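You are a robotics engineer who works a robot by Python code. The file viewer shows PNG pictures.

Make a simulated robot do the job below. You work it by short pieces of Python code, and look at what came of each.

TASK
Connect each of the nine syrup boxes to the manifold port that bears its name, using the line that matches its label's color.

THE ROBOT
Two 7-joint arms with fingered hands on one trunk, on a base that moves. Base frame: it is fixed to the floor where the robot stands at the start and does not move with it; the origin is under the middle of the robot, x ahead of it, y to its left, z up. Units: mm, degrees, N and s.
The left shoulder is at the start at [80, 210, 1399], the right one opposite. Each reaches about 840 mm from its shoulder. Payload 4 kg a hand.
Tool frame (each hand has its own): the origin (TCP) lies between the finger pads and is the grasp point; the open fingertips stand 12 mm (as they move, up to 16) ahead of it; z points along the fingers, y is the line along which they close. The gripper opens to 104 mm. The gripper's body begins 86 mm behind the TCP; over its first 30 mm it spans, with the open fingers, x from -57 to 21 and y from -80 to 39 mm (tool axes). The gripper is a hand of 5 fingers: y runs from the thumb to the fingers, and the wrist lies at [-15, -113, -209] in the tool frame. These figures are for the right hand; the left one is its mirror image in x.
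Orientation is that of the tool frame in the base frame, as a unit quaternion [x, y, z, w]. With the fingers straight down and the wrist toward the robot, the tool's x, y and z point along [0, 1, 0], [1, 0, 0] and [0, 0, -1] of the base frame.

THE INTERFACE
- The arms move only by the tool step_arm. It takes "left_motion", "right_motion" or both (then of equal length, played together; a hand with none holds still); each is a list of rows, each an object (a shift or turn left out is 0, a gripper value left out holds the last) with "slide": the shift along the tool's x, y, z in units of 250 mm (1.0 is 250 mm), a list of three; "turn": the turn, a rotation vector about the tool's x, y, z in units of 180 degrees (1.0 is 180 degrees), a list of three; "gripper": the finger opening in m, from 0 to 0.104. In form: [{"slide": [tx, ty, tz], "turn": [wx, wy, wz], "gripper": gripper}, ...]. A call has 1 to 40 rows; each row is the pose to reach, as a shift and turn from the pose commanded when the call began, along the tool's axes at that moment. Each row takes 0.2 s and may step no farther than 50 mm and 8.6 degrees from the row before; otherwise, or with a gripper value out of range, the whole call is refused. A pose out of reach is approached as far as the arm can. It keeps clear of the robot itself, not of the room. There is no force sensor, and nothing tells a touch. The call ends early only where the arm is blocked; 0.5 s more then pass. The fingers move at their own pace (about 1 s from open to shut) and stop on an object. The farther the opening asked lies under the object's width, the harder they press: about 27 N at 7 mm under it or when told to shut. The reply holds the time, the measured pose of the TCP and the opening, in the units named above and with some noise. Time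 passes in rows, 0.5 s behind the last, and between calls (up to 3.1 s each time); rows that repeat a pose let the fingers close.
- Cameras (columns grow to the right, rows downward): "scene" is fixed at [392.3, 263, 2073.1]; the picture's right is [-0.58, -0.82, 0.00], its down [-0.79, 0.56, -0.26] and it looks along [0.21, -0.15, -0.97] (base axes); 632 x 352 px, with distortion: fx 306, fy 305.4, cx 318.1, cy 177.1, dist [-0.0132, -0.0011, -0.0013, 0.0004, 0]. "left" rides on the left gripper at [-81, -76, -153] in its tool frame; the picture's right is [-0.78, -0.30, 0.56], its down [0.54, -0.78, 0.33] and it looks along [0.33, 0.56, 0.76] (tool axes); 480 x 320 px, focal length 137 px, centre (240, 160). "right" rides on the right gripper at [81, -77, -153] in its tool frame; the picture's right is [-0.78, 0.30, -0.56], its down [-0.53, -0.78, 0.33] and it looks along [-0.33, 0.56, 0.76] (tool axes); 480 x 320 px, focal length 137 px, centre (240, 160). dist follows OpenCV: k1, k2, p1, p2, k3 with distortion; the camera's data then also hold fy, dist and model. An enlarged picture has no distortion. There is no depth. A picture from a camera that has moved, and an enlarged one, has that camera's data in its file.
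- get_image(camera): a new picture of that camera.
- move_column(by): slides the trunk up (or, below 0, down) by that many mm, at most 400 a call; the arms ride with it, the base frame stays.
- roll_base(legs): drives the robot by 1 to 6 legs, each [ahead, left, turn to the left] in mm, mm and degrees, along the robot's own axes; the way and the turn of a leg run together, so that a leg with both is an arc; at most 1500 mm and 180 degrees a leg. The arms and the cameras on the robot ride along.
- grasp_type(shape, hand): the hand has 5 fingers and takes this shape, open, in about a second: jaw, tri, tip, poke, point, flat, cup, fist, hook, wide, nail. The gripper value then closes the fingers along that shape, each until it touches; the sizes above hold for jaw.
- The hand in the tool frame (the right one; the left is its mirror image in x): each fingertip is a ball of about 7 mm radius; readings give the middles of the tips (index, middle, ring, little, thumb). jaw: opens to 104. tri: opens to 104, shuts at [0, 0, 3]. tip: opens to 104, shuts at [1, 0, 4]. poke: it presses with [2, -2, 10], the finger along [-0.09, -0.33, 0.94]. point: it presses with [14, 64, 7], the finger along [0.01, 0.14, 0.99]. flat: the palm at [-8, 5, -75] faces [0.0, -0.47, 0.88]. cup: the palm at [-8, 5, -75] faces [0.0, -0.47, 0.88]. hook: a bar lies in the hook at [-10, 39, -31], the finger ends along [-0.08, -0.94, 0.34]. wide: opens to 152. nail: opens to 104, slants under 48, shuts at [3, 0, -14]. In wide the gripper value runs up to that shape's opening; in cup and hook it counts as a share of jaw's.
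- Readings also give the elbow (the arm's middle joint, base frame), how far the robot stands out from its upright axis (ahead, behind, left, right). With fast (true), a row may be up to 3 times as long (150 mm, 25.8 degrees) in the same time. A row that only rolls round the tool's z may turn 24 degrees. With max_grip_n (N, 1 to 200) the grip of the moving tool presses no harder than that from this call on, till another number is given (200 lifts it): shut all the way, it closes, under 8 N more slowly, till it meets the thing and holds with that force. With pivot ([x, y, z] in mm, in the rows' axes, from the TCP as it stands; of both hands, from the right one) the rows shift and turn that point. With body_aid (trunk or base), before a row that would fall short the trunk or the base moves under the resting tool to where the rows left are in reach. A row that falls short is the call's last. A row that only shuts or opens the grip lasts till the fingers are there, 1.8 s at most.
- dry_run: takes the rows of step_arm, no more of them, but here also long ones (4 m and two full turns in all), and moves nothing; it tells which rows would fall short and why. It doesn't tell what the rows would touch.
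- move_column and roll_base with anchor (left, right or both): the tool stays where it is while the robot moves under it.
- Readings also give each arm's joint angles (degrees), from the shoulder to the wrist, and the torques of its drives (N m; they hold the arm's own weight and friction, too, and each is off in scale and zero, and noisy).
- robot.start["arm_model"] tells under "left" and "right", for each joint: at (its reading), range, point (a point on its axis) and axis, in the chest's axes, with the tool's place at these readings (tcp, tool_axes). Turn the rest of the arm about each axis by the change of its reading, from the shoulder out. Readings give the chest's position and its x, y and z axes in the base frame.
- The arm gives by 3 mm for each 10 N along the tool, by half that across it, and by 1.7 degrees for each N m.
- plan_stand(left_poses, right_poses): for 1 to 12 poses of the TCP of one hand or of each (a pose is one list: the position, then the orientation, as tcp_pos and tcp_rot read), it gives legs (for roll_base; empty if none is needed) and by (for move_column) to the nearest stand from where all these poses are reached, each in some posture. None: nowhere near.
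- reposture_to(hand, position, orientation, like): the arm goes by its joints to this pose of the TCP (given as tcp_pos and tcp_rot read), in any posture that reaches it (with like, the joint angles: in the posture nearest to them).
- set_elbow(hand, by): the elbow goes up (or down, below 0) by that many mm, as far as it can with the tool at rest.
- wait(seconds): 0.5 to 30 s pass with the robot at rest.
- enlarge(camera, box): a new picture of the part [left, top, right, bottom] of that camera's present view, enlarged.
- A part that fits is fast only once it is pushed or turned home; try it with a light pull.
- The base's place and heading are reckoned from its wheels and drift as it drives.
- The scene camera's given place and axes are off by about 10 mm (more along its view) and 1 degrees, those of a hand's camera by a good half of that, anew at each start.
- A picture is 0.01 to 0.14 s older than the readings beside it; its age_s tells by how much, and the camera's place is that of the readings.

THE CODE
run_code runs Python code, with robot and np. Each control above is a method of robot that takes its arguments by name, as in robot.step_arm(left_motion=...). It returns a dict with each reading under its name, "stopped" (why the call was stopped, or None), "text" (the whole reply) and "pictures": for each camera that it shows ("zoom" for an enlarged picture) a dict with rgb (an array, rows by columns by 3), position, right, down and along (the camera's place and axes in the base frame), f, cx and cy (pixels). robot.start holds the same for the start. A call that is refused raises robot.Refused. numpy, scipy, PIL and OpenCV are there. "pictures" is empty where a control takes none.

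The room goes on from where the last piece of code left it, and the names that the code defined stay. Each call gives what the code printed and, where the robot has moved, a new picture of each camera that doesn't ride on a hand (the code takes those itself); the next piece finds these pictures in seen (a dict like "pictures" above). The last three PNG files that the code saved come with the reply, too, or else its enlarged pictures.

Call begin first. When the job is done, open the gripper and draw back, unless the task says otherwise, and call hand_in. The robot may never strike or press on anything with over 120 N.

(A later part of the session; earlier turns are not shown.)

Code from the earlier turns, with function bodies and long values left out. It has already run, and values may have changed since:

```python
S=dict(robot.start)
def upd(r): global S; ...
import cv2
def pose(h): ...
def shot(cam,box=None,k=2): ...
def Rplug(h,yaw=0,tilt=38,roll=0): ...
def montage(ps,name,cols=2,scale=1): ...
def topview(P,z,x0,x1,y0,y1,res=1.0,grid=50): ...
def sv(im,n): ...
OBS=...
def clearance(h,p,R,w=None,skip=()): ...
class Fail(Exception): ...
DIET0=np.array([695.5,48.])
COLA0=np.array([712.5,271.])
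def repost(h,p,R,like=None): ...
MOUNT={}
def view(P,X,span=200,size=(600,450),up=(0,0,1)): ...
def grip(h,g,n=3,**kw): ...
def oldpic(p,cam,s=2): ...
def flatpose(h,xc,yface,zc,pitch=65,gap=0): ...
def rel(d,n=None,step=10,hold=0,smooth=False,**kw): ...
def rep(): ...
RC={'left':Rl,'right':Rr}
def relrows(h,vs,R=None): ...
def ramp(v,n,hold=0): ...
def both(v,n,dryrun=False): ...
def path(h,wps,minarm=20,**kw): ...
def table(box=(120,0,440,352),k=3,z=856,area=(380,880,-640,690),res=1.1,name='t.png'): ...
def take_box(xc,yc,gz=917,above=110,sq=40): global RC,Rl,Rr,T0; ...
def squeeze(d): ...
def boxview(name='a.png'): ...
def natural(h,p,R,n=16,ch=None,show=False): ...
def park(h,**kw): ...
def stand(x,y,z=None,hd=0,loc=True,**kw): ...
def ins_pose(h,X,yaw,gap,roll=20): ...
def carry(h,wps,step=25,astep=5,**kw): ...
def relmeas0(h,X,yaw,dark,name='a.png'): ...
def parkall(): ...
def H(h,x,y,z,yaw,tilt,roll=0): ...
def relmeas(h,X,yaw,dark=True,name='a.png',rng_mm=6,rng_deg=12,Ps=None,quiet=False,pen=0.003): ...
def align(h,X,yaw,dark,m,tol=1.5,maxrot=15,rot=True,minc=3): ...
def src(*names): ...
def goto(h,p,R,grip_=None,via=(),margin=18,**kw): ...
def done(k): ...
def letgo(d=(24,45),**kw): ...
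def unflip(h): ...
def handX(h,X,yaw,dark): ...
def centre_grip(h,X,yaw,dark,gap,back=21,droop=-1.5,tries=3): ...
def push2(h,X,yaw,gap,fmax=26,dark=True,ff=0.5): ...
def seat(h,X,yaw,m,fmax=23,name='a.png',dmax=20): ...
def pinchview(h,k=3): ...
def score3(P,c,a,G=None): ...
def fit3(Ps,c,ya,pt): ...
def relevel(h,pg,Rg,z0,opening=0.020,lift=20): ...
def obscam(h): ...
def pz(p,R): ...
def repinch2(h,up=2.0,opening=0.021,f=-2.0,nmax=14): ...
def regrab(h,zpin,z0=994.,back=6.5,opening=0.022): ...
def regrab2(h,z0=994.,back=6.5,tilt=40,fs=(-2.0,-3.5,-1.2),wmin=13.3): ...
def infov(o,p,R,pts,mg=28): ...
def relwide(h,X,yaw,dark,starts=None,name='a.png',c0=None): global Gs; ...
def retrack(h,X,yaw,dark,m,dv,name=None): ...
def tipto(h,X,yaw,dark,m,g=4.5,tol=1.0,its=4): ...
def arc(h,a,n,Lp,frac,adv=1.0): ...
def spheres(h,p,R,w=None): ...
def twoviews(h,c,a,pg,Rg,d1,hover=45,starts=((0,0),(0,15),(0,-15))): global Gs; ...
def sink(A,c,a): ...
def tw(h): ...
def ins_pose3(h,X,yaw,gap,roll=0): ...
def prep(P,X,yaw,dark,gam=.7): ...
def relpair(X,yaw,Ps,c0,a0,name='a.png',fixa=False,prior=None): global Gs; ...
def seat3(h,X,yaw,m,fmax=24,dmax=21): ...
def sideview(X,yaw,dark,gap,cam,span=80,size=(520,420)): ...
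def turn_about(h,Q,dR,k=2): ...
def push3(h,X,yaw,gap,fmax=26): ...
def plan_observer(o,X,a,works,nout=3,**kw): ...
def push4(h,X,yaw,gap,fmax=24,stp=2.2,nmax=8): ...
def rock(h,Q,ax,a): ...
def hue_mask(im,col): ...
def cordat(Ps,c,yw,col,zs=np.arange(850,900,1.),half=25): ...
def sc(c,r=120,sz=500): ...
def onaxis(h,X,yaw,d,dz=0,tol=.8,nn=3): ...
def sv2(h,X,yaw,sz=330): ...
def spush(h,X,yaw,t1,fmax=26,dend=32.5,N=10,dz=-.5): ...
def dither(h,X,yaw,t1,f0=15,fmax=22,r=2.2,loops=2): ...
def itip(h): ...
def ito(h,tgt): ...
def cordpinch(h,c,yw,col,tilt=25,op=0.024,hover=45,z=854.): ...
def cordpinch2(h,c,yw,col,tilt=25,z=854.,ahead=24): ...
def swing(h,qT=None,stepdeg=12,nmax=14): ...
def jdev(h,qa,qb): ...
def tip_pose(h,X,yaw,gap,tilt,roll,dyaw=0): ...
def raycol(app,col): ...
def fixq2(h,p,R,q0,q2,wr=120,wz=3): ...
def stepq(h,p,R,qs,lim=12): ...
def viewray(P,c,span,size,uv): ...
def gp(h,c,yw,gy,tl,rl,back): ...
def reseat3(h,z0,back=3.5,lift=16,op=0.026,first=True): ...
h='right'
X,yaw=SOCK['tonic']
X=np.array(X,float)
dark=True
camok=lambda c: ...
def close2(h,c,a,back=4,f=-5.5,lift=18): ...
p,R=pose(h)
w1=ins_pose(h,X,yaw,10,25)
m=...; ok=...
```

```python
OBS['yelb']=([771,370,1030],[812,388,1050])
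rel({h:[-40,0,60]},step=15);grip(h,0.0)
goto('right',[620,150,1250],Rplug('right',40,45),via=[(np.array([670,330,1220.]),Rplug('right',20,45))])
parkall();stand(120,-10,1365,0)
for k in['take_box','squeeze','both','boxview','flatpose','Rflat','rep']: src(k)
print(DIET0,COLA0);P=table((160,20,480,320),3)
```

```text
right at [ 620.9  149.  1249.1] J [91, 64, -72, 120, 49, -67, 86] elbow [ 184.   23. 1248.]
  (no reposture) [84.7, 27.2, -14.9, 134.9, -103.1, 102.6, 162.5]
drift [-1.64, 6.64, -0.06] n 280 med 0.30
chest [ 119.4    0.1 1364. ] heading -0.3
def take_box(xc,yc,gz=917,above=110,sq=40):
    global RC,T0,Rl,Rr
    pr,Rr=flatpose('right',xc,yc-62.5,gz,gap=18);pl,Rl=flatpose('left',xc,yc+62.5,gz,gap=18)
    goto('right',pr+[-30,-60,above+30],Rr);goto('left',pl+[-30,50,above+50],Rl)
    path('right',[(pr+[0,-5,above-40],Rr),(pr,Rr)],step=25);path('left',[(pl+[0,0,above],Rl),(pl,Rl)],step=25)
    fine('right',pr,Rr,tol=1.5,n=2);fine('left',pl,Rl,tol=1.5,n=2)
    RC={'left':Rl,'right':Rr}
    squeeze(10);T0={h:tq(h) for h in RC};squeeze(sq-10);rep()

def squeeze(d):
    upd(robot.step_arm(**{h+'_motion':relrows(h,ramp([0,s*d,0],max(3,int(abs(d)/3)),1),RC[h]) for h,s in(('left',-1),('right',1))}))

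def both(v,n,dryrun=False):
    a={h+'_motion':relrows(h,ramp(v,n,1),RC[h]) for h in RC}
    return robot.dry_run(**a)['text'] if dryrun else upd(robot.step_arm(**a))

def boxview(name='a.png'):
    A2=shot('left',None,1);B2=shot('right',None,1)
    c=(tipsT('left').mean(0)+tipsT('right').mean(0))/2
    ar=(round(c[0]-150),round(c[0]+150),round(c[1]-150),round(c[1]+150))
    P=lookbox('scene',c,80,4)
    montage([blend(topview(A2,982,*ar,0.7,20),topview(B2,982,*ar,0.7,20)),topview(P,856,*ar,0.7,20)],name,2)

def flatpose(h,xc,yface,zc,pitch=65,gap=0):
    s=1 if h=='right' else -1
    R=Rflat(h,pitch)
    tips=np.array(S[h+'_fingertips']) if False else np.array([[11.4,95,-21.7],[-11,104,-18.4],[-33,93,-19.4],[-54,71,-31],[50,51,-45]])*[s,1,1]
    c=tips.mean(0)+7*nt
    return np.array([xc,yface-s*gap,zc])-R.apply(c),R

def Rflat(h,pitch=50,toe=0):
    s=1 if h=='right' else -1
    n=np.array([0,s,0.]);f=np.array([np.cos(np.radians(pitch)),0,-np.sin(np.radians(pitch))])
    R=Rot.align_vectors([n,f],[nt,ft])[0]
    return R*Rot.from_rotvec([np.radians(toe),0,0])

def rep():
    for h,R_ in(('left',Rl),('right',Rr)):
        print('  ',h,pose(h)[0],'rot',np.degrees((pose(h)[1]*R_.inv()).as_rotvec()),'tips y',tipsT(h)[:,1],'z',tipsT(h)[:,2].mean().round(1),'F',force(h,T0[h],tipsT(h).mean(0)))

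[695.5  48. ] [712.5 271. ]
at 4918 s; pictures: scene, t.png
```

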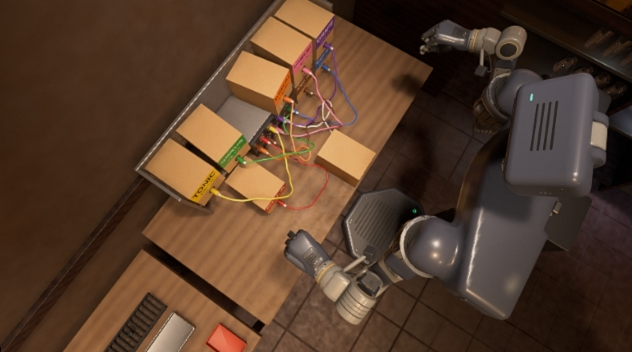

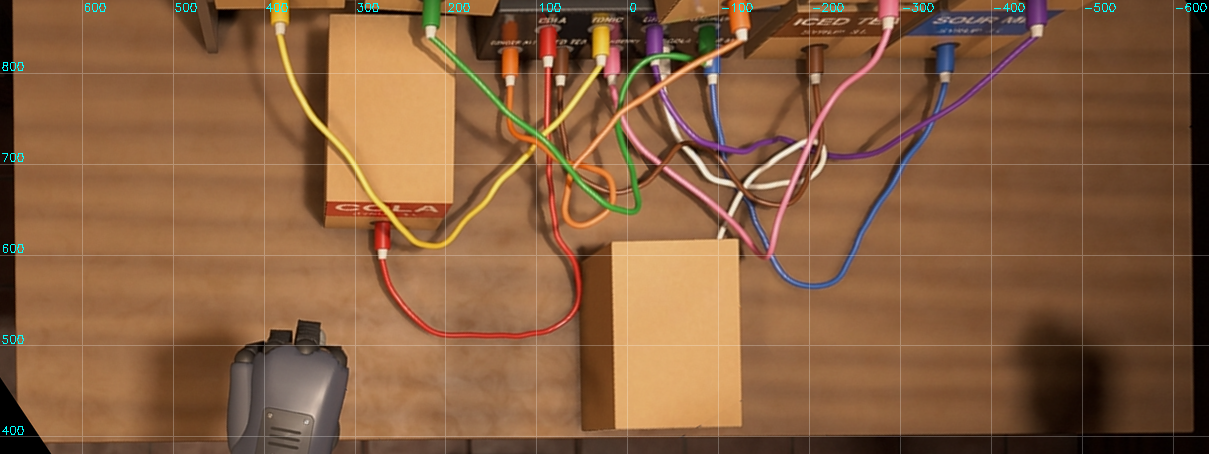

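```python
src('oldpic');P0=oldpic(robot.start['pictures']['scene']) if 1 else None
Pn=shot('scene',[220,90,400,230],3)
ar=(380,860,-150,380)
montage([topview(P0,984,*ar,.8,50),topview(Pn,984,*ar,.8,50)],'a.png',2)
print(unflip('right'),S['right_joint angles'],S['left_joint angles'])
```

```text
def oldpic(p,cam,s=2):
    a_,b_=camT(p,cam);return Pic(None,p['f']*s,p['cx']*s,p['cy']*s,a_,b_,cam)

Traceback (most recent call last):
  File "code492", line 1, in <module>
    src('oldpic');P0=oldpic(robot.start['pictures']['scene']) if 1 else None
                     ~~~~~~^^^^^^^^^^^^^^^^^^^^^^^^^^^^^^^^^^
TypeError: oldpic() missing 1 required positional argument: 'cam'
at 4918 s; pictures: none, as the robot has not moved
```

```python
import copy
p0=robot.start['pictures']['scene'];Pn0=shot('scene');print(Pn0.rgb.shape,Pn0.f,Pn0.cx,Pn0.cy,p0['f'],p0['cx'],p0['cy'],p0.get('fy'),p0.get('dist'))
def scenepic(p):
    K=np.array([[p['f'],0,p['cx']],[0,p.get('fy',p['f']),p['cy']],[0,0,1]]);Kn=np.array([[Pn0.f,0,Pn0.cx-.5],[0,Pn0.f,Pn0.cy-.5],[0,0,1]]);K[:2,2]-=.5
    mx,my=cv2.initUndistortRectifyMap(K,np.array(p['dist'],float),None,Kn,Pn0.rgb.shape[1::-1],cv2.CV_32FC1)
    P=copy.copy(Pn0);P.rgb=cv2.remap(np.asarray(p['rgb']),mx,my,cv2.INTER_CUBIC);return P
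P0=scenepic(p0);ar=(380,860,-150,380)
montage([topview(P0,984,*ar,.8,50),topview(scenepic(seen['scene']),984,*ar,.8,50)],'a.png',2)
print(unflip('right'),S['right_joint angles'],S['left_joint angles'])
```

```text
(704, 1264, 3) 612 636.2 354.2 306.0 318.1 177.1 305.4 [-0. -0. -0.  0.  0.]
[ 640. -176. 1059.] (np.float64(98.9), 'purc', 10)
True [58.0, 17.4, -54.4, 105.8, 34.0, -64.9, 9.0] [84.5, 28.0, -14.7, 134.8, -102.6, 102.8, 163.1]
at 4927 s; pictures: scene, a.png
```

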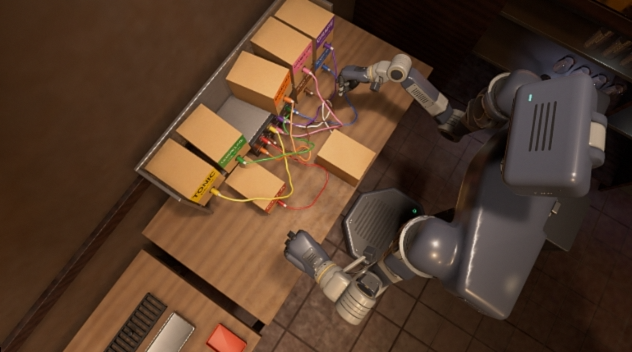

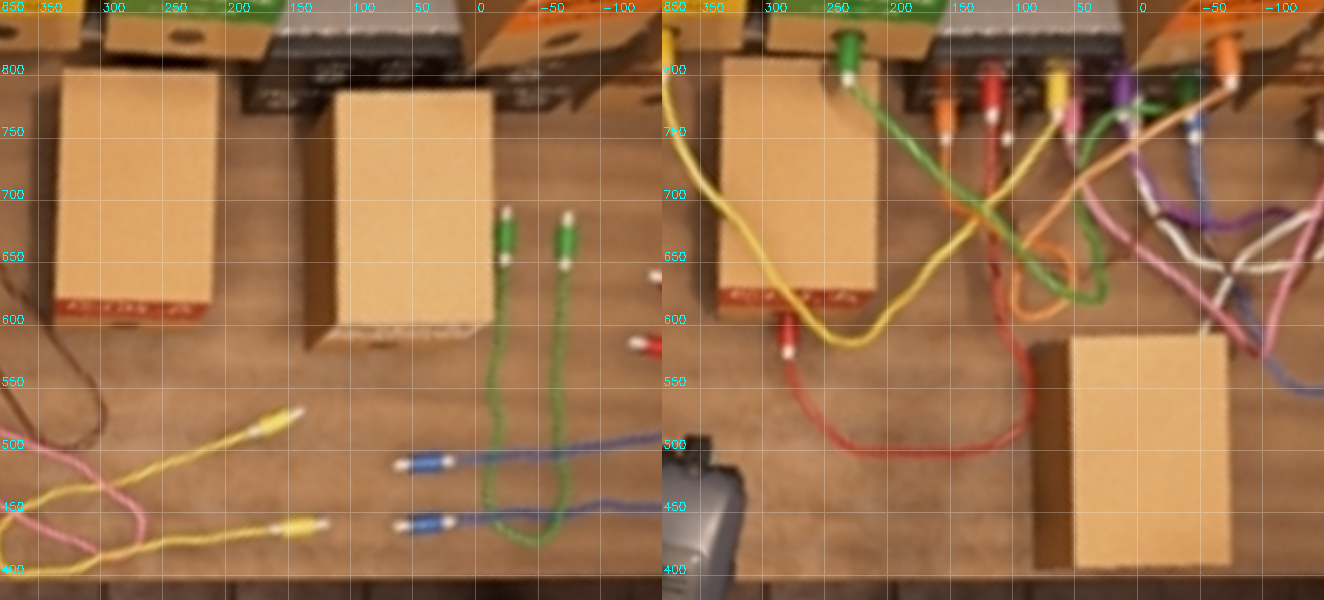

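```python
goto('left',[620,330,1220],Rplug('left',-30,45));q=natural('left',*pose('left'));print(q,S['left_joint angles'])
if S['left_joint angles'][5]>0: repost('left',*pose('left'),q)
rel({'right':[-60,-60,90]},step=25)
for k in('left','right'): upd(robot.grasp_type(shape='flat',hand=k))
pr,Rr=flatpose('right',482,-11-62.5,922,gap=18);pl,Rl=flatpose('left',482,-11+62.5,922,gap=18);print(pr,pl)
for hh,p_,R_2 in(('right',pr,Rr),('left',pl,Rl)):
    natural(hh,p_,R_2,show=1);natural(hh,p_+[155,56,0],R_2,show=1)
print(S['left_joint angles'],S['right_joint angles']);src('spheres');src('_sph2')
```

```text
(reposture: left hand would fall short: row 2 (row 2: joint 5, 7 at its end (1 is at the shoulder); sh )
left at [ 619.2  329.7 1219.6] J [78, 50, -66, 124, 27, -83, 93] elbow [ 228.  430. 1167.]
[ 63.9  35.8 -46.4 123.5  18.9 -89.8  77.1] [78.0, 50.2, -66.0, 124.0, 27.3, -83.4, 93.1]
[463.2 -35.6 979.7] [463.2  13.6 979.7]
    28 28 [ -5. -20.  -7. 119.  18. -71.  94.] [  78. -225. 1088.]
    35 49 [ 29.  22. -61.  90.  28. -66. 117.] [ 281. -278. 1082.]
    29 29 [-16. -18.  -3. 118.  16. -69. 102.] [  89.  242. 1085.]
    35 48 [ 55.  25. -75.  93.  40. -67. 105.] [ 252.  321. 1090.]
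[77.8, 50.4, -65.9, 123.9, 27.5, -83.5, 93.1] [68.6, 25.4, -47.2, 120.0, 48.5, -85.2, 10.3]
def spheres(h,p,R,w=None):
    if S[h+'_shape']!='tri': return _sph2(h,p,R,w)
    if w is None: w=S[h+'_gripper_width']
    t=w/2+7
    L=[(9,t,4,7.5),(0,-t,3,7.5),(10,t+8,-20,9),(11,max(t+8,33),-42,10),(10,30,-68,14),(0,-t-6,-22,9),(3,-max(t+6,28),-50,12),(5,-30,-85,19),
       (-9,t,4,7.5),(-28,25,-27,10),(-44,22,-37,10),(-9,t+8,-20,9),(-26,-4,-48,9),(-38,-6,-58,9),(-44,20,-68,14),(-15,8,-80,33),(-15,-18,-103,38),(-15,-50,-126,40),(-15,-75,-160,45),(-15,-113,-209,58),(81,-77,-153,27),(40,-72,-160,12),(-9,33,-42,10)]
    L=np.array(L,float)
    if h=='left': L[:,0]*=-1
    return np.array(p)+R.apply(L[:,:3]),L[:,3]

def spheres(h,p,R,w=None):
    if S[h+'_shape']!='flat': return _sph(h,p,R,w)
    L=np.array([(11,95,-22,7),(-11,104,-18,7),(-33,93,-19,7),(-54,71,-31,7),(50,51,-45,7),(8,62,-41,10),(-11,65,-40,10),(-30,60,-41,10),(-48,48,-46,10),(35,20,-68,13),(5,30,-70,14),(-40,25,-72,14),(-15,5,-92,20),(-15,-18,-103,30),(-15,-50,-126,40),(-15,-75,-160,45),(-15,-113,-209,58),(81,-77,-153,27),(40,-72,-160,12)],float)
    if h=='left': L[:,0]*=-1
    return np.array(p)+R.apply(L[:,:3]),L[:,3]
at 4940 s; pictures: scene
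```

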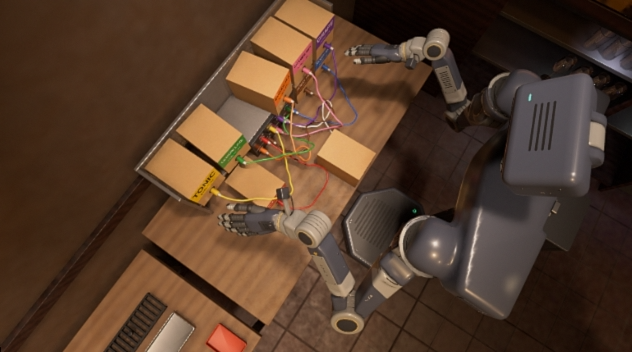

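```python
OBS['diet']=([407,-75,850],[593,52,982])
stand(70,15,1365,0)
take_box(482,-11,gz=922,sq=34)
print(S['left_joint angles'],S['right_joint angles']);print(both([155,56,0],20,True))
montage([sc([520,-10,930],200,600)],'a.png',1)
```

```text
drift [-0.34, -3.25, 0.05] n 210 med 0.34
chest [  67.8   20.1 1363.5] heading -0.3
right at [ 433.8  -94.2 1119.8] J [88, 21, -85, 133, 45, -100, 109] elbow [ 133. -299. 1082.]
left at [ 433.7   63.8 1139.2] J [63, 51, -91, 135, 49, -82, 148] elbow [ 238.  444. 1174.]
right at [460.3 -34.9 979.4] err [-2.9  0.7 -0.3] ang 0.5 clear (np.float64(13.8), 'diet', 8) J [91, 30, -121, 112, 33, -61, 119] elbow [ 128. -353. 1108.]
left at [462.6  13.9 980.3] err [-0.5  0.3  0.6] ang 0.4 clear (np.float64(14.8), 'diet', 8) J [62, 39, -116, 110, 26, -57, 147] elbow [ 225.  412. 1134.]
   left [463.8 -11.9 979.8] rot [1.3 0.3 1.3] tips y [58.9 58.2 57.9 56.6 58.4] z 921.0 F [  3.8 -15.9  -5.3]
   right [466.3  -8.7 979.4] rot [-1.3  0.1 -1.3] tips y [-78.5 -79.5 -79.1 -79.7 -79.2] z 920.3 F [ 2.9 10.9 -2.6]
[54.6, 34.2, -110.6, 108.0, 21.3, -61.8, 150.0] [86.2, 23.7, -119.2, 111.4, 24.9, -65.2, 123.4]
every row is in reach
left fingertips at the last pose, as now bent (base frame): [[743.0, 137.0, 918.0], [729.0, 131.0, 897.0], [707.0, 122.0, 897.0], [678.0, 110.0, 911.0], [750.0, 140.0, 970.0]]
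right fingertips at the last pose, as now bent (base frame): [[789.0, 28.0, 919.0], [774.0, 22.0, 899.0], [752.0, 13.0, 898.0], [723.0, 1.0, 912.0], [795.0, 29.0, 973.0]]
at 4959 s; pictures: scene, a.png
```

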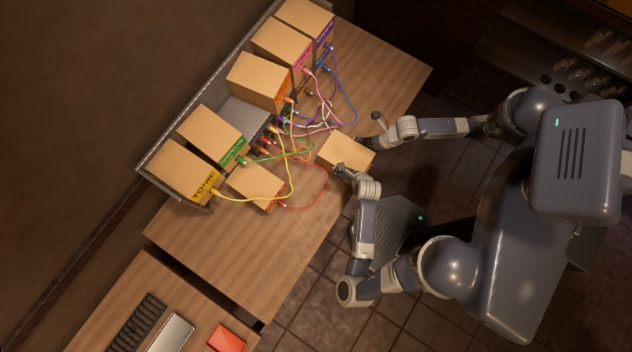

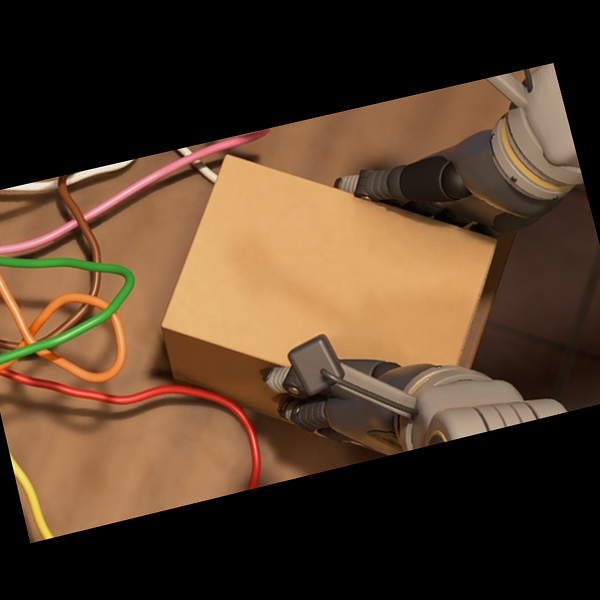

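```python
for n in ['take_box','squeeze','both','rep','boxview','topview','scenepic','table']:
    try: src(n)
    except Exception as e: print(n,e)
print(pose('left'),pose('right'))
```

```text
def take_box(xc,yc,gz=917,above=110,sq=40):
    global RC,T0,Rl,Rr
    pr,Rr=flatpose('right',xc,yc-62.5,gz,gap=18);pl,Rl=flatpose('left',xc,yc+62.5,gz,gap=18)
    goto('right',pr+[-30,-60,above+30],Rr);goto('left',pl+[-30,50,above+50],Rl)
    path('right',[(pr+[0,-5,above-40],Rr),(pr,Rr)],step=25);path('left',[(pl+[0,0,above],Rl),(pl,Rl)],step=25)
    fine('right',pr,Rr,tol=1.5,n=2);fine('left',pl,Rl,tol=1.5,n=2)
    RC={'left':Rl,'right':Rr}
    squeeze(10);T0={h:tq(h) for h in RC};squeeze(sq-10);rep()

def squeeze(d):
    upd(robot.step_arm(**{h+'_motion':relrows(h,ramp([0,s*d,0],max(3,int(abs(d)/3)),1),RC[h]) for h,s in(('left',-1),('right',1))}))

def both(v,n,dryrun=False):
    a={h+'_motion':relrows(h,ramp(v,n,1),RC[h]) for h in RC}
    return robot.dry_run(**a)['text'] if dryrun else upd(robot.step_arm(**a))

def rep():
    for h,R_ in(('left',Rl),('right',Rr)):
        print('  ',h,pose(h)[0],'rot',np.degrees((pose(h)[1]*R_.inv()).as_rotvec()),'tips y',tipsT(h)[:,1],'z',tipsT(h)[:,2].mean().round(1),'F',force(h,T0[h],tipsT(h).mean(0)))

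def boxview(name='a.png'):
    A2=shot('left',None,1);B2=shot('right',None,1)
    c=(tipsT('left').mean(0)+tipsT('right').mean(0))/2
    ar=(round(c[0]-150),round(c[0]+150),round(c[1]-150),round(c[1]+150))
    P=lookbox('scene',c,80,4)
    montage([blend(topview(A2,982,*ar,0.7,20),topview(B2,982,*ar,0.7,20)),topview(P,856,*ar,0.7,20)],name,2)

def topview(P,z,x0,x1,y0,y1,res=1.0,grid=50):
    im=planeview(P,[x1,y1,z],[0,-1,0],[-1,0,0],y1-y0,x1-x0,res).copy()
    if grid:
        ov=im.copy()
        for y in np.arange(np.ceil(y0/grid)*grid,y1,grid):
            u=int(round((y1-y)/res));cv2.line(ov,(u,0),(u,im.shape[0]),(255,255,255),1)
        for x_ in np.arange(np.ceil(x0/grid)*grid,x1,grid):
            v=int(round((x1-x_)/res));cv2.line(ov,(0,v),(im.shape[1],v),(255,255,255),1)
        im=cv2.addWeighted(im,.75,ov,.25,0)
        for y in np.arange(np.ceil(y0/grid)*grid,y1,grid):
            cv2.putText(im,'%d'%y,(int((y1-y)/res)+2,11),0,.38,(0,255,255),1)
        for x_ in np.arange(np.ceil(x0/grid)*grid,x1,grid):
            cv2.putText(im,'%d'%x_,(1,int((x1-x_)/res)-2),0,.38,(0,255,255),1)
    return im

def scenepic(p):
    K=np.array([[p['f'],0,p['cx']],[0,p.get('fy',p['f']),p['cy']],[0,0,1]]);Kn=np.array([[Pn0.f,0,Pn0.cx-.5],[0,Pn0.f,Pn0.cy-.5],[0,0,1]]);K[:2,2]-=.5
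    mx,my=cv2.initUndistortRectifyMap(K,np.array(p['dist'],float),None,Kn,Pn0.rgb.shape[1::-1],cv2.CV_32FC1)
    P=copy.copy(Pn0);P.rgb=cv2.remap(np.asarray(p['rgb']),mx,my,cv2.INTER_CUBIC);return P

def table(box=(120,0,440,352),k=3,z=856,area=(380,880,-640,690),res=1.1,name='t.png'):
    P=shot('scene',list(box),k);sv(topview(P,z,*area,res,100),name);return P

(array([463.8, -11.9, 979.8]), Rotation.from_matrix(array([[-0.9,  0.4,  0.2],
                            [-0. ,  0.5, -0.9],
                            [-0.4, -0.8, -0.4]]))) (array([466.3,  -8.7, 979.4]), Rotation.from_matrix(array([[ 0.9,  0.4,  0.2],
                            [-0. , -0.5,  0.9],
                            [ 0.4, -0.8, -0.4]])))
at 4959 s; pictures: none, as the robot has not moved
```

```python
rep()
squeeze(6);rep()
boxview('a.png')
P=table()
```

```text
left [463.8 -11.9 979.8] rot [1.3 0.3 1.3] tips y [58.9 58.2 57.9 56.6 58.4] z 921.0 F [  3.8 -15.9  -5.3]
   right [466.3  -8.7 979.4] rot [-1.3  0.1 -1.3] tips y [-78.5 -79.5 -79.1 -79.7 -79.2] z 920.3 F [ 2.9 10.9 -2.6]
   left [465.6 -12.8 978.1] rot [1.8 0.2 2.2] tips y [58.9 57.7 58.4 56.6 58.3] z 920.3 F [  6.  -25.6  -8.8]
   right [467.3  -8.3 979.2] rot [-1.8 -0.1 -2.1] tips y [-78.7 -79.5 -78.8 -78.2 -79.7] z 922.0 F [ 3.8 19.7 -3.9]
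at 4961 s; pictures: scene, a.png, t.png
```

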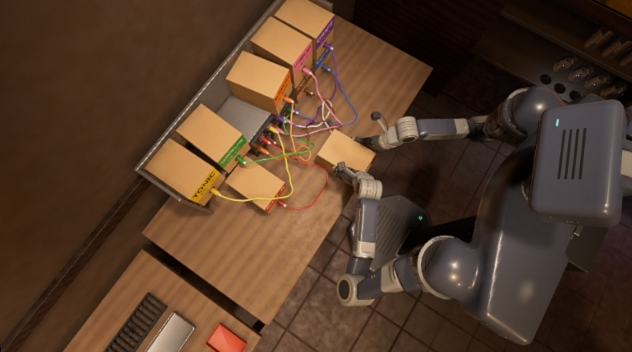

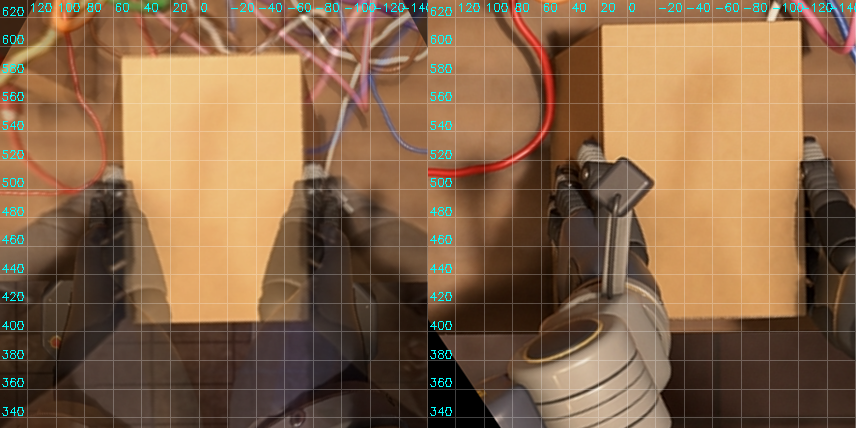

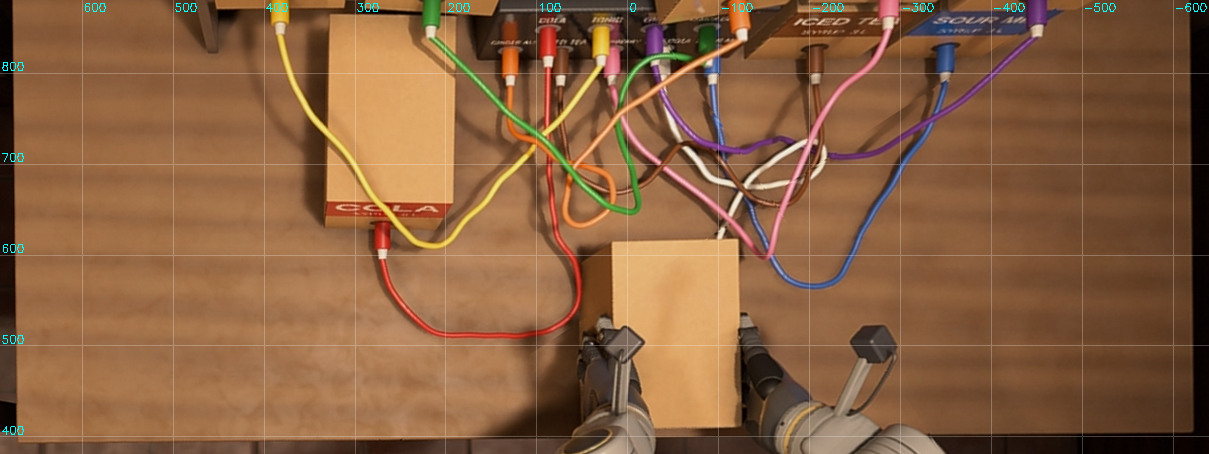

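```python
both([0,28,0],6);rep()
both([0,28,0],6);rep()
boxview('a.png')
```

```text
left [468.7   8.6 978.6] rot [1.2 0.  1.3] tips y [76.5 78.3 78.3 76.5 76.7] z 920.6 F [ -1.2 -16.4  -4.6]
   right [469.6  12.2 977.5] rot [-2.5 -0.  -2.8] tips y [-59.3 -60.  -59.5 -57.4 -60.2] z 920.3 F [ 3.3 28.7 -3.7]
   left [467.   36.7 979.8] rot [ 1.7 -0.1  1. ] tips y [109.2 107.  107.1 106.9 107.2] z 921.4 F [ -0.3 -17.   -7.3]
   right [471.   41.4 977.4] rot [-2.3 -0.1 -2.6] tips y [-29.4 -29.7 -28.7 -27.  -29.3] z 920.4 F [ 0.5 29.6 -2.6]
at 4965 s; pictures: scene, a.png
```

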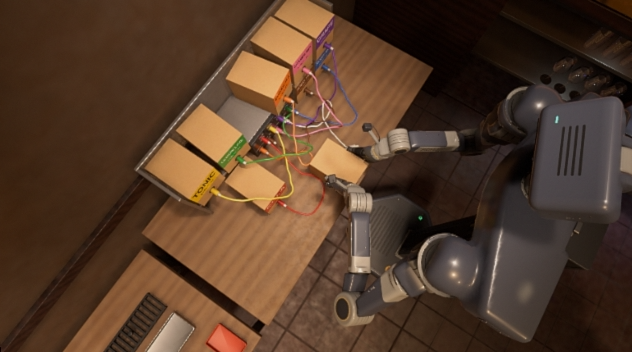

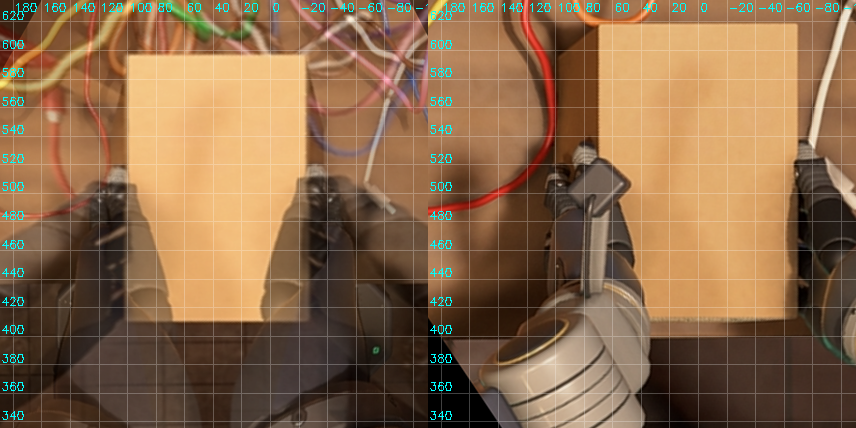

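```python
both([30,4,0],6);rep()
both([30,0,0],6);rep()
boxview('a.png');P=table()
```

```text
left [493.2  44.7 979.9] rot [1.7 0.1 2.4] tips y [116.3 116.  116.1 114.9 116.5] z 921.0 F [ 13.3 -21.   -8.8]
   right [495.7  50.  982.1] rot [-2.2 -0.2 -2.9] tips y [-20.8 -22.6 -20.2 -17.6 -20.7] z 924.1 F [ 8.3 26.7 -4.7]
   left [523.   44.9 980.1] rot [2.2 0.1 1.7] tips y [118.5 115.1 115.6 114.9 115.8] z 922.0 F [ 14.9 -21.9 -11.1]
   right [523.2  50.3 981.6] rot [-2.   0.1 -2.5] tips y [-21.4 -21.2 -20.  -17.9 -22. ] z 922.7 F [12.3 27.3 -3.4]
at 4968 s; pictures: scene, a.png, t.png
```

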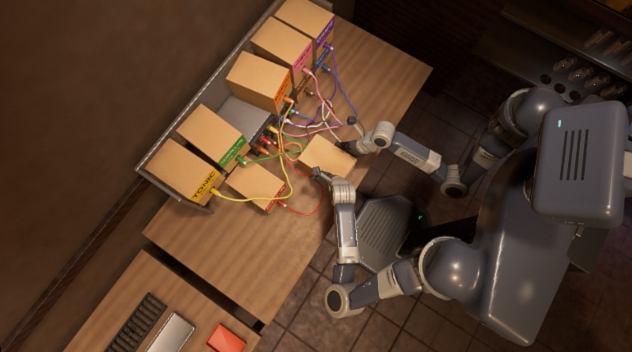

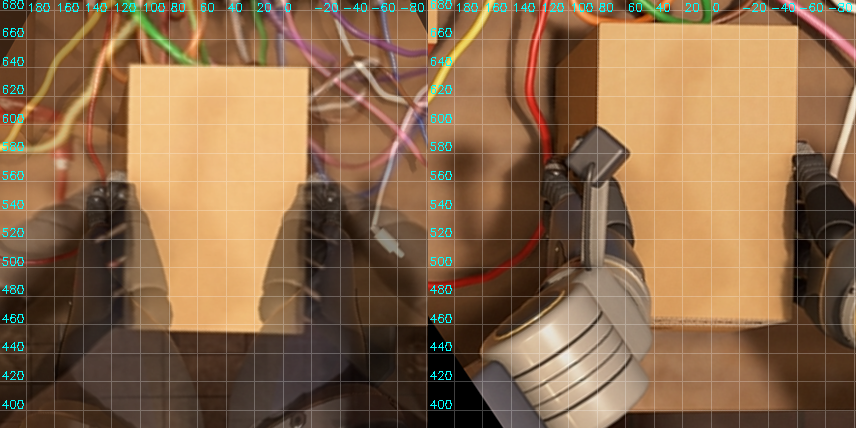

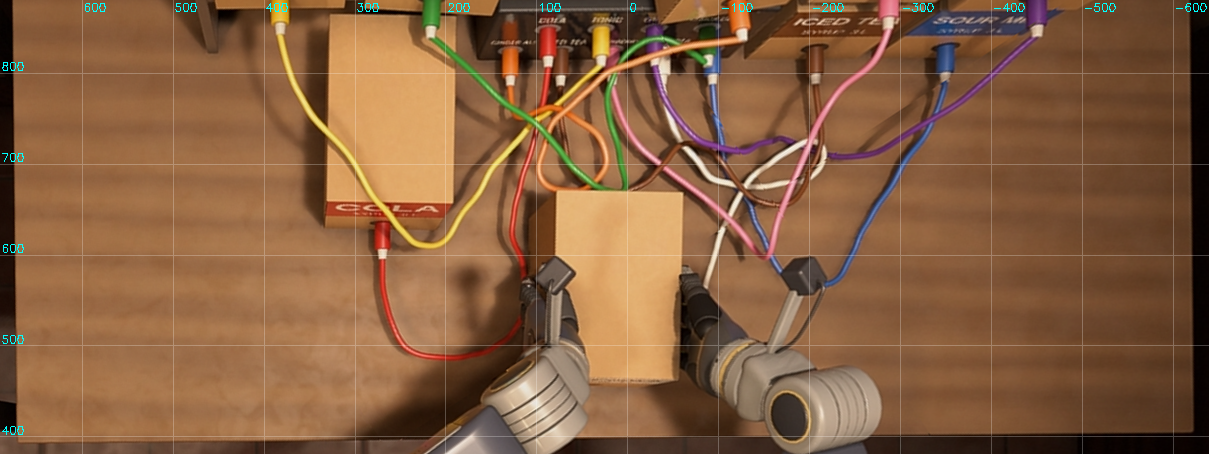

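```python
both([30,-2,0],6);rep()
both([30,0,0],6);rep()
boxview('a.png');P=table()
```

```text
left [551.3  44.7 979.1] rot [2.3 0.7 1.8] tips y [115.6 115.1 115.  113.2 116.3] z 921.0 F [ 18.1 -22.   -9.4]
   right [552.4  50.4 981.1] rot [-2.2  0.2 -2.7] tips y [-20.8 -21.2 -20.3 -19.5 -20.8] z 922.5 F [14.6 27.6 -0.8]
   left [579.9  43.6 979.7] rot [2.  0.5 2.1] tips y [114.7 114.6 113.7 113.1 115.1] z 920.5 F [ 20.  -21.4  -8.9]
   right [576.2  47.2 980.9] rot [-2.4  0.1 -2.3] tips y [-22.8 -24.5 -22.6 -21.4 -23.8] z 922.8 F [12.5 28.4  4.8]
at 4972 s; pictures: scene, a.png, t.png
```

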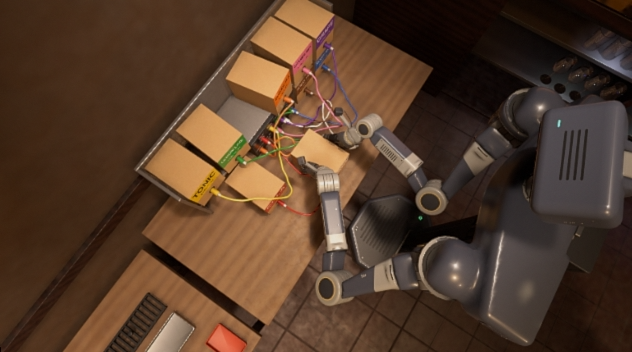

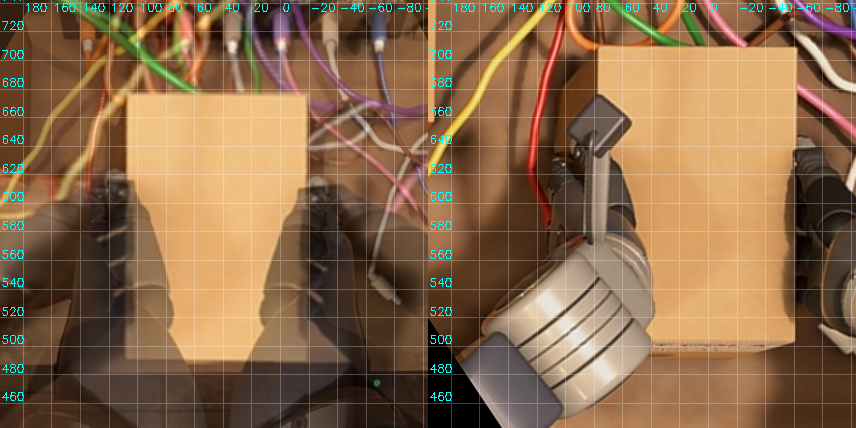

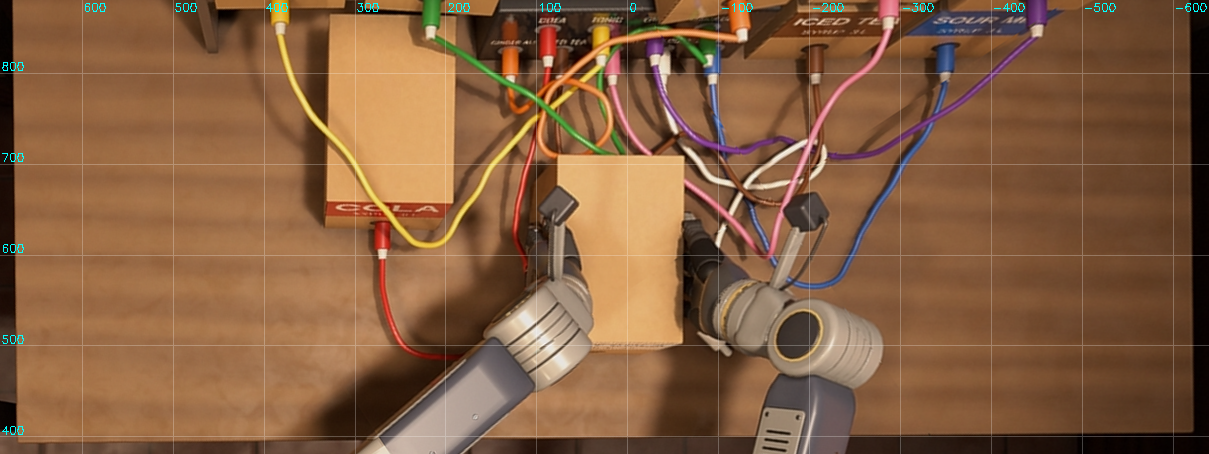

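```python
squeeze(-35);rep()
both([-70,0,0],6)
rep()
A=shot('left',None,2);B=shot('right',None,2)
montage([A.rgb,B.rgb],'a.png',2)
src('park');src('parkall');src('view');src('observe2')
```

```text
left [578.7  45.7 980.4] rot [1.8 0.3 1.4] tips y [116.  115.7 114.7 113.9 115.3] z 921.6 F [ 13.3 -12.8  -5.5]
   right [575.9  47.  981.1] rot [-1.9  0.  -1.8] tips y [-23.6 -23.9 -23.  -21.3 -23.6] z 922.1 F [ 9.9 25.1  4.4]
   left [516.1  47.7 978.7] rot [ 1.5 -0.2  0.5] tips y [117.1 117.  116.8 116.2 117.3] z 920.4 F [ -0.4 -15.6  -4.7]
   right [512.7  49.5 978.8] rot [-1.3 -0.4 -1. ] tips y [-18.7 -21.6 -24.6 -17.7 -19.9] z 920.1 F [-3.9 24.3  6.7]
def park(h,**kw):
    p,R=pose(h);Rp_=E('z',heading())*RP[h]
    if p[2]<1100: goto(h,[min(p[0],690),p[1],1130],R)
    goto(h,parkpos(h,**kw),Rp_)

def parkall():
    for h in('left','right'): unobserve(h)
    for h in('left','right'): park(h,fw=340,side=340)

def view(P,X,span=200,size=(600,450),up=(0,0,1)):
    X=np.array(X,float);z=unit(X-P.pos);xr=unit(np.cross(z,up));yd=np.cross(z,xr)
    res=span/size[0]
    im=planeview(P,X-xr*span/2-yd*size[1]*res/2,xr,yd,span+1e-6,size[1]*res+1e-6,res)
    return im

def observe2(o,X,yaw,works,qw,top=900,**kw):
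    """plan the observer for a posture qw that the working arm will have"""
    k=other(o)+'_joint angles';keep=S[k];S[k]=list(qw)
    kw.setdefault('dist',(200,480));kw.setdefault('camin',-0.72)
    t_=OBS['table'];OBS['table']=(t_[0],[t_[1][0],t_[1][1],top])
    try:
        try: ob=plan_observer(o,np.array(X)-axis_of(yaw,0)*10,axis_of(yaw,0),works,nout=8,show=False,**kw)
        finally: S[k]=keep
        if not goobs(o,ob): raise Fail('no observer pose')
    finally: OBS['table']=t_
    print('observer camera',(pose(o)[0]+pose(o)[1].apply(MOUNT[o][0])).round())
at 4975 s; pictures: scene, a.png
```

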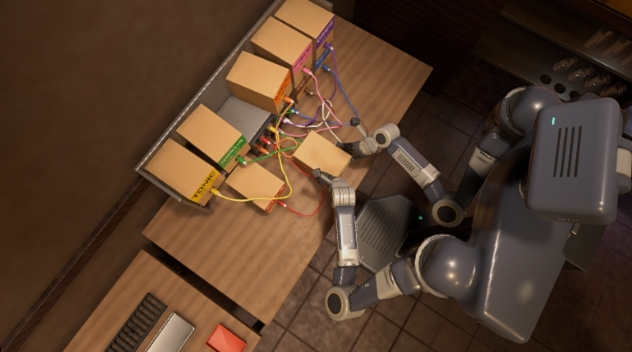

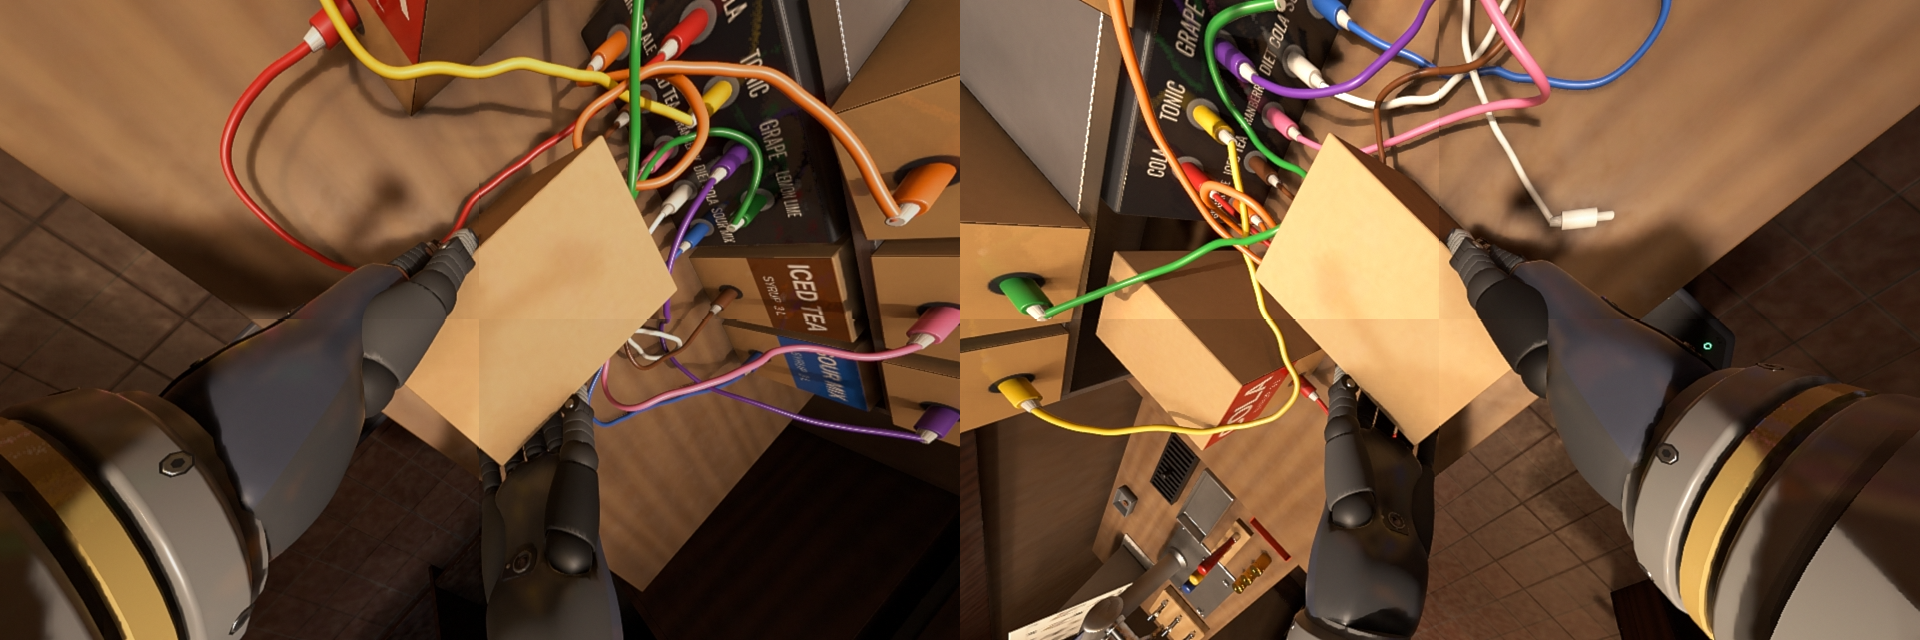

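```python
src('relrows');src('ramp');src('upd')
print(S.get('text','')[:600])
boxview('a.png')
```

```text
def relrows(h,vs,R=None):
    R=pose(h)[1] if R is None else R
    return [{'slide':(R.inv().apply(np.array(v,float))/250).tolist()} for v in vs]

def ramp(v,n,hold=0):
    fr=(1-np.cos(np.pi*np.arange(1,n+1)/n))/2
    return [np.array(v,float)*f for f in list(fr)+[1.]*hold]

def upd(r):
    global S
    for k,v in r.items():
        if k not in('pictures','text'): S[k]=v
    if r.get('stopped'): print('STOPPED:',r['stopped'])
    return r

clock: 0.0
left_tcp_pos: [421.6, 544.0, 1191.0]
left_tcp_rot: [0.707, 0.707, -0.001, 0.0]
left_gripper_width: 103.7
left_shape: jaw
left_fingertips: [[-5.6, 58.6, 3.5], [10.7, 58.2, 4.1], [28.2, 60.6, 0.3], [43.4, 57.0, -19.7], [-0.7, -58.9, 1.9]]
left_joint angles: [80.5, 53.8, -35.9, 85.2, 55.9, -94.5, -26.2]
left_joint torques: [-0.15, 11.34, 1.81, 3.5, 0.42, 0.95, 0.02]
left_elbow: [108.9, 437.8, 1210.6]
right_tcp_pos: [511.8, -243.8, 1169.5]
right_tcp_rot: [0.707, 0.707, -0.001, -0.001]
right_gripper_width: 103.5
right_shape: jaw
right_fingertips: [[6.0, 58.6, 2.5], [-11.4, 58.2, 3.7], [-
at 4975 s; pictures: a.png
```

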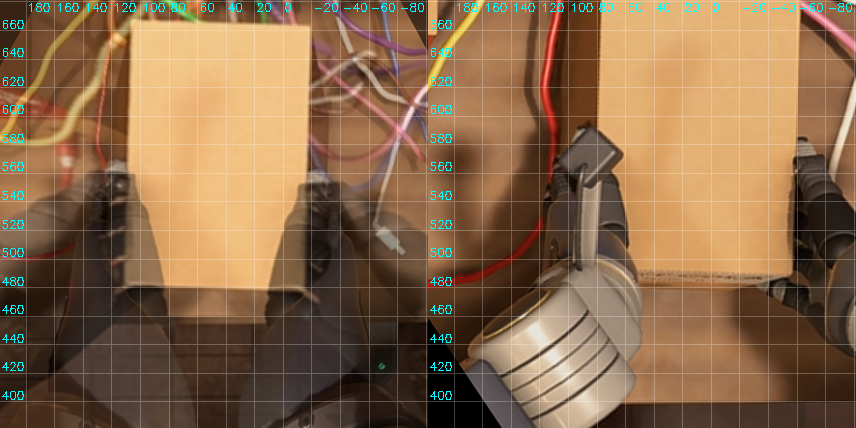

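```python
d=-30
a={h+'_motion':relrows(h,ramp([0,s*d,0],6,1),RC[h]) for h,s in(('left',-1),('right',1))}
print(robot.dry_run(**a)['text'])
print(S['left_joint angles'],S['right_joint angles'])
r=upd(robot.step_arm(**a));print(r['text'][:1500]);rep()
```

```text
every row is in reach
left fingertips at the last pose, as now bent (base frame): [[632.0, 127.0, 917.0], [619.0, 121.0, 899.0], [595.0, 113.0, 898.0], [567.0, 102.0, 911.0], [639.0, 131.0, 973.0]]
right fingertips at the last pose, as now bent (base frame): [[690.0, -34.0, 918.0], [675.0, -42.0, 898.0], [653.0, -55.0, 897.0], [622.0, -60.0, 912.0], [696.0, -35.0, 972.0]]
[58.8, 44.1, -107.5, 103.6, 36.1, -54.5, 139.4] [87.5, -43.5, -75.6, 101.4, -11.0, -72.8, 64.1]
clock: 4976.9
left_tcp_pos: [619.4, 48.5, 979.8]
left_tcp_rot: [-0.045, 0.844, -0.459, 0.273]
left_gripper_width: 95.8
left_shape: flat
left_fingertips: [[-12.2, 96.6, -24.6], [9.3, 106.3, -19.1], [33.0, 97.7, -23.7], [55.0, 75.7, -37.6], [-40.0, 56.7, -46.6]]
left_joint angles: [63.7, 46.9, -110.0, 104.3, 41.4, -51.4, 135.5]
left_joint torques: [-0.59, 5.84, 2.51, 3.92, -0.37, 0.83, -0.04]
left_elbow: [221.8, 292.9, 1161.1]
right_tcp_pos: [626.8, 12.3, 979.8]
right_tcp_rot: [0.803, 0.262, 0.088, -0.528]
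right_gripper_width: 0.0
right_shape: flat
right_fingertips: [[11.0, 97.1, -25.2], [-10.8, 106.2, -18.6], [-32.8, 97.3, -24.0], [-54.9, 76.6, -36.6], [40.3, 56.9, -47.1]]
right_joint angles: [89.5, -41.4, -74.3, 102.5, -6.9, -76.8, 60.9]
right_joint torques: [-0.77, -5.82, -3.71, 4.26, 0.57, 0.38, -0.03]
right_elbow: [279.5, -140.9, 1145.9]
left joints allow a turn about the tool's z of: [360.0, -130.0]
right joints allow a turn about the tool's z of: [30.0, -230.0]
trunk travel left (down, up): [-738.0, 102.0]
robot x, y, heading: [227.1, -154.5, 20.9]
stands out: [502.0, 270.0, 495.0, 284.0]
chest position: [225.8, -153.5, 1363.4]
chest axes: [[0.9328, 0.3605, -0.0018], [-0.3605, 0.9328, -0.001], [0.0013, 0.0016, 1.0]]
   left [511.1  66.3 979.8] rot [ 0.1  0.2 -0. ] tips y [133.6 133.4 133.4 135.3 134.1] z 919.8 F [1.7 1.  0.5]
   right [504.9  29.9 979.8] rot [0.1 0.3 0. ] tips y [-38.  -36.5 -37.  -38.4 -38.5] z 919.2 F [4.5 9.9 6. ]
at 4977 s; pictures: scene
```

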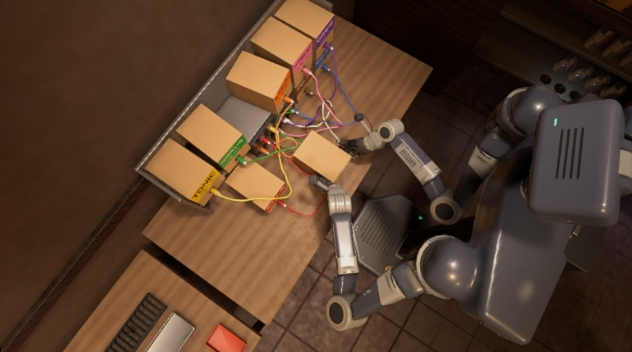

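```python
both([-50,0,20],5)
both([-10,0,130],8)
print(pose('left')[0],pose('right')[0])
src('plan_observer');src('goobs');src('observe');print(OBS)
```

```text
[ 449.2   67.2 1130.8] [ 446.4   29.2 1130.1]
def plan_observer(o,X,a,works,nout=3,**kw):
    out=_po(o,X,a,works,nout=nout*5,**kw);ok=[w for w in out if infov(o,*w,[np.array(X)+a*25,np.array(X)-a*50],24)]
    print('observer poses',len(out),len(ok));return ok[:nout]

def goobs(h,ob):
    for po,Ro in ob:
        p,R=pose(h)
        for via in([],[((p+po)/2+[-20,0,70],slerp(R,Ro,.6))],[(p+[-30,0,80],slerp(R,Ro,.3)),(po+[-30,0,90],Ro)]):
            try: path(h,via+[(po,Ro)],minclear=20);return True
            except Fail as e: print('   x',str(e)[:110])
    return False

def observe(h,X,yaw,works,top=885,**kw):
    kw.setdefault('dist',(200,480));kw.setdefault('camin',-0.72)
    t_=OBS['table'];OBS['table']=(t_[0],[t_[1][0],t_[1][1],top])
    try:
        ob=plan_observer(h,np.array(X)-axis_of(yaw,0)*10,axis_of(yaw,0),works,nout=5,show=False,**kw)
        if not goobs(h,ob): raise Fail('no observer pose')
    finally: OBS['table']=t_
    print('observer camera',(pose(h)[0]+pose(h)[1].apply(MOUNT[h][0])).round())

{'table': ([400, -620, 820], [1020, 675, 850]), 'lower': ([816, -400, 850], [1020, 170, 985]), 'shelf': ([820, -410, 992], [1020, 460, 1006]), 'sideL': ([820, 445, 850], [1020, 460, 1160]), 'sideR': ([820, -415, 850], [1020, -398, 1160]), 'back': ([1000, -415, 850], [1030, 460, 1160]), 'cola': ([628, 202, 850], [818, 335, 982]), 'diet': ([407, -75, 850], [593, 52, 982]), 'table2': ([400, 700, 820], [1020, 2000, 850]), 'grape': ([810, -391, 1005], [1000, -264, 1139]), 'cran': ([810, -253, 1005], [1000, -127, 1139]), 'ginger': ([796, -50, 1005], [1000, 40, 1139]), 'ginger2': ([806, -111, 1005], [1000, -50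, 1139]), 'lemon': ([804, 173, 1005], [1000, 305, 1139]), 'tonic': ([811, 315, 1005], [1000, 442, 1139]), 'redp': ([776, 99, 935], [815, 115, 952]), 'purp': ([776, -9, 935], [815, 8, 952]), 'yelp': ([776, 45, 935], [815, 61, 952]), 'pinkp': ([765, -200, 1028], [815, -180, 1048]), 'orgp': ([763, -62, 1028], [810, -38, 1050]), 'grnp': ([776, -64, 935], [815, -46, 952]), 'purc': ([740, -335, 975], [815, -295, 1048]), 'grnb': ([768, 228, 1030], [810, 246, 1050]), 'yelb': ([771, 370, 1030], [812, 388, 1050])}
at 4981 s; pictures: scene
```

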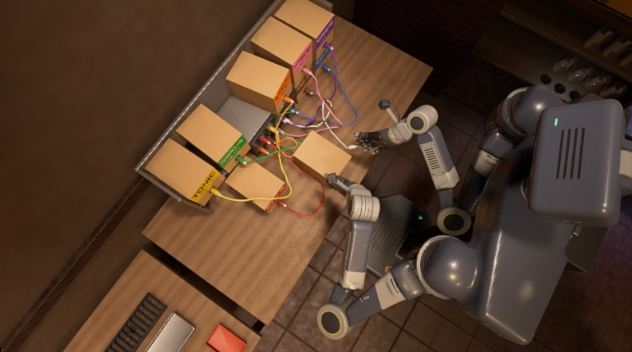

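```python
OBS['diet']=([480,-17,850],[667,112,982])
for h in('left','right'): upd(robot.grasp_type(shape='tip',hand=h))
park('left',fw=340,side=340)
p,R=H('right',660,-60,1110,30,15,0)
print(clearance('right',p,R),p+R.apply(MOUNT['right'][0]))
goto('right',p,R)
A=shot('right',None,2);sv(view(A,[730,30,900],420,(1000,800),up=(1,0,0)),'a.png')
```

```text
Traceback (most recent call last):
  File "code507", line 3, in <module>
    park('left',fw=340,side=340)
    ~~~~^^^^^^^^^^^^^^^^^^^^^^^^
  File "code81", line 8, in park
    goto(h,parkpos(h,**kw),Rp_)
    ~~~~^^^^^^^^^^^^^^^^^^^^^^^
  File "code177", line 2, in goto
    try: path(h,list(via)+[(p,R)],grip=grip_,quiet=True,**kw)
         ~~~~^^^^^^^^^^^^^^^^^^^^^^^^^^^^^^^^^^^^^^^^^^^^^^^^
  File "code44", line 12, in path
    if min(ac)<minarm: raise Fail('arm clearance (other arm, room) %s'%(ac,))
                       ^^^^^^^^^^^^^^^^^^^^^^^^^^^^^^^^^^^^^^^^^^^^^^^^^^^^^^
Fail: arm clearance (other arm, room) (-3, 328)
at 4983 s; pictures: scene
```

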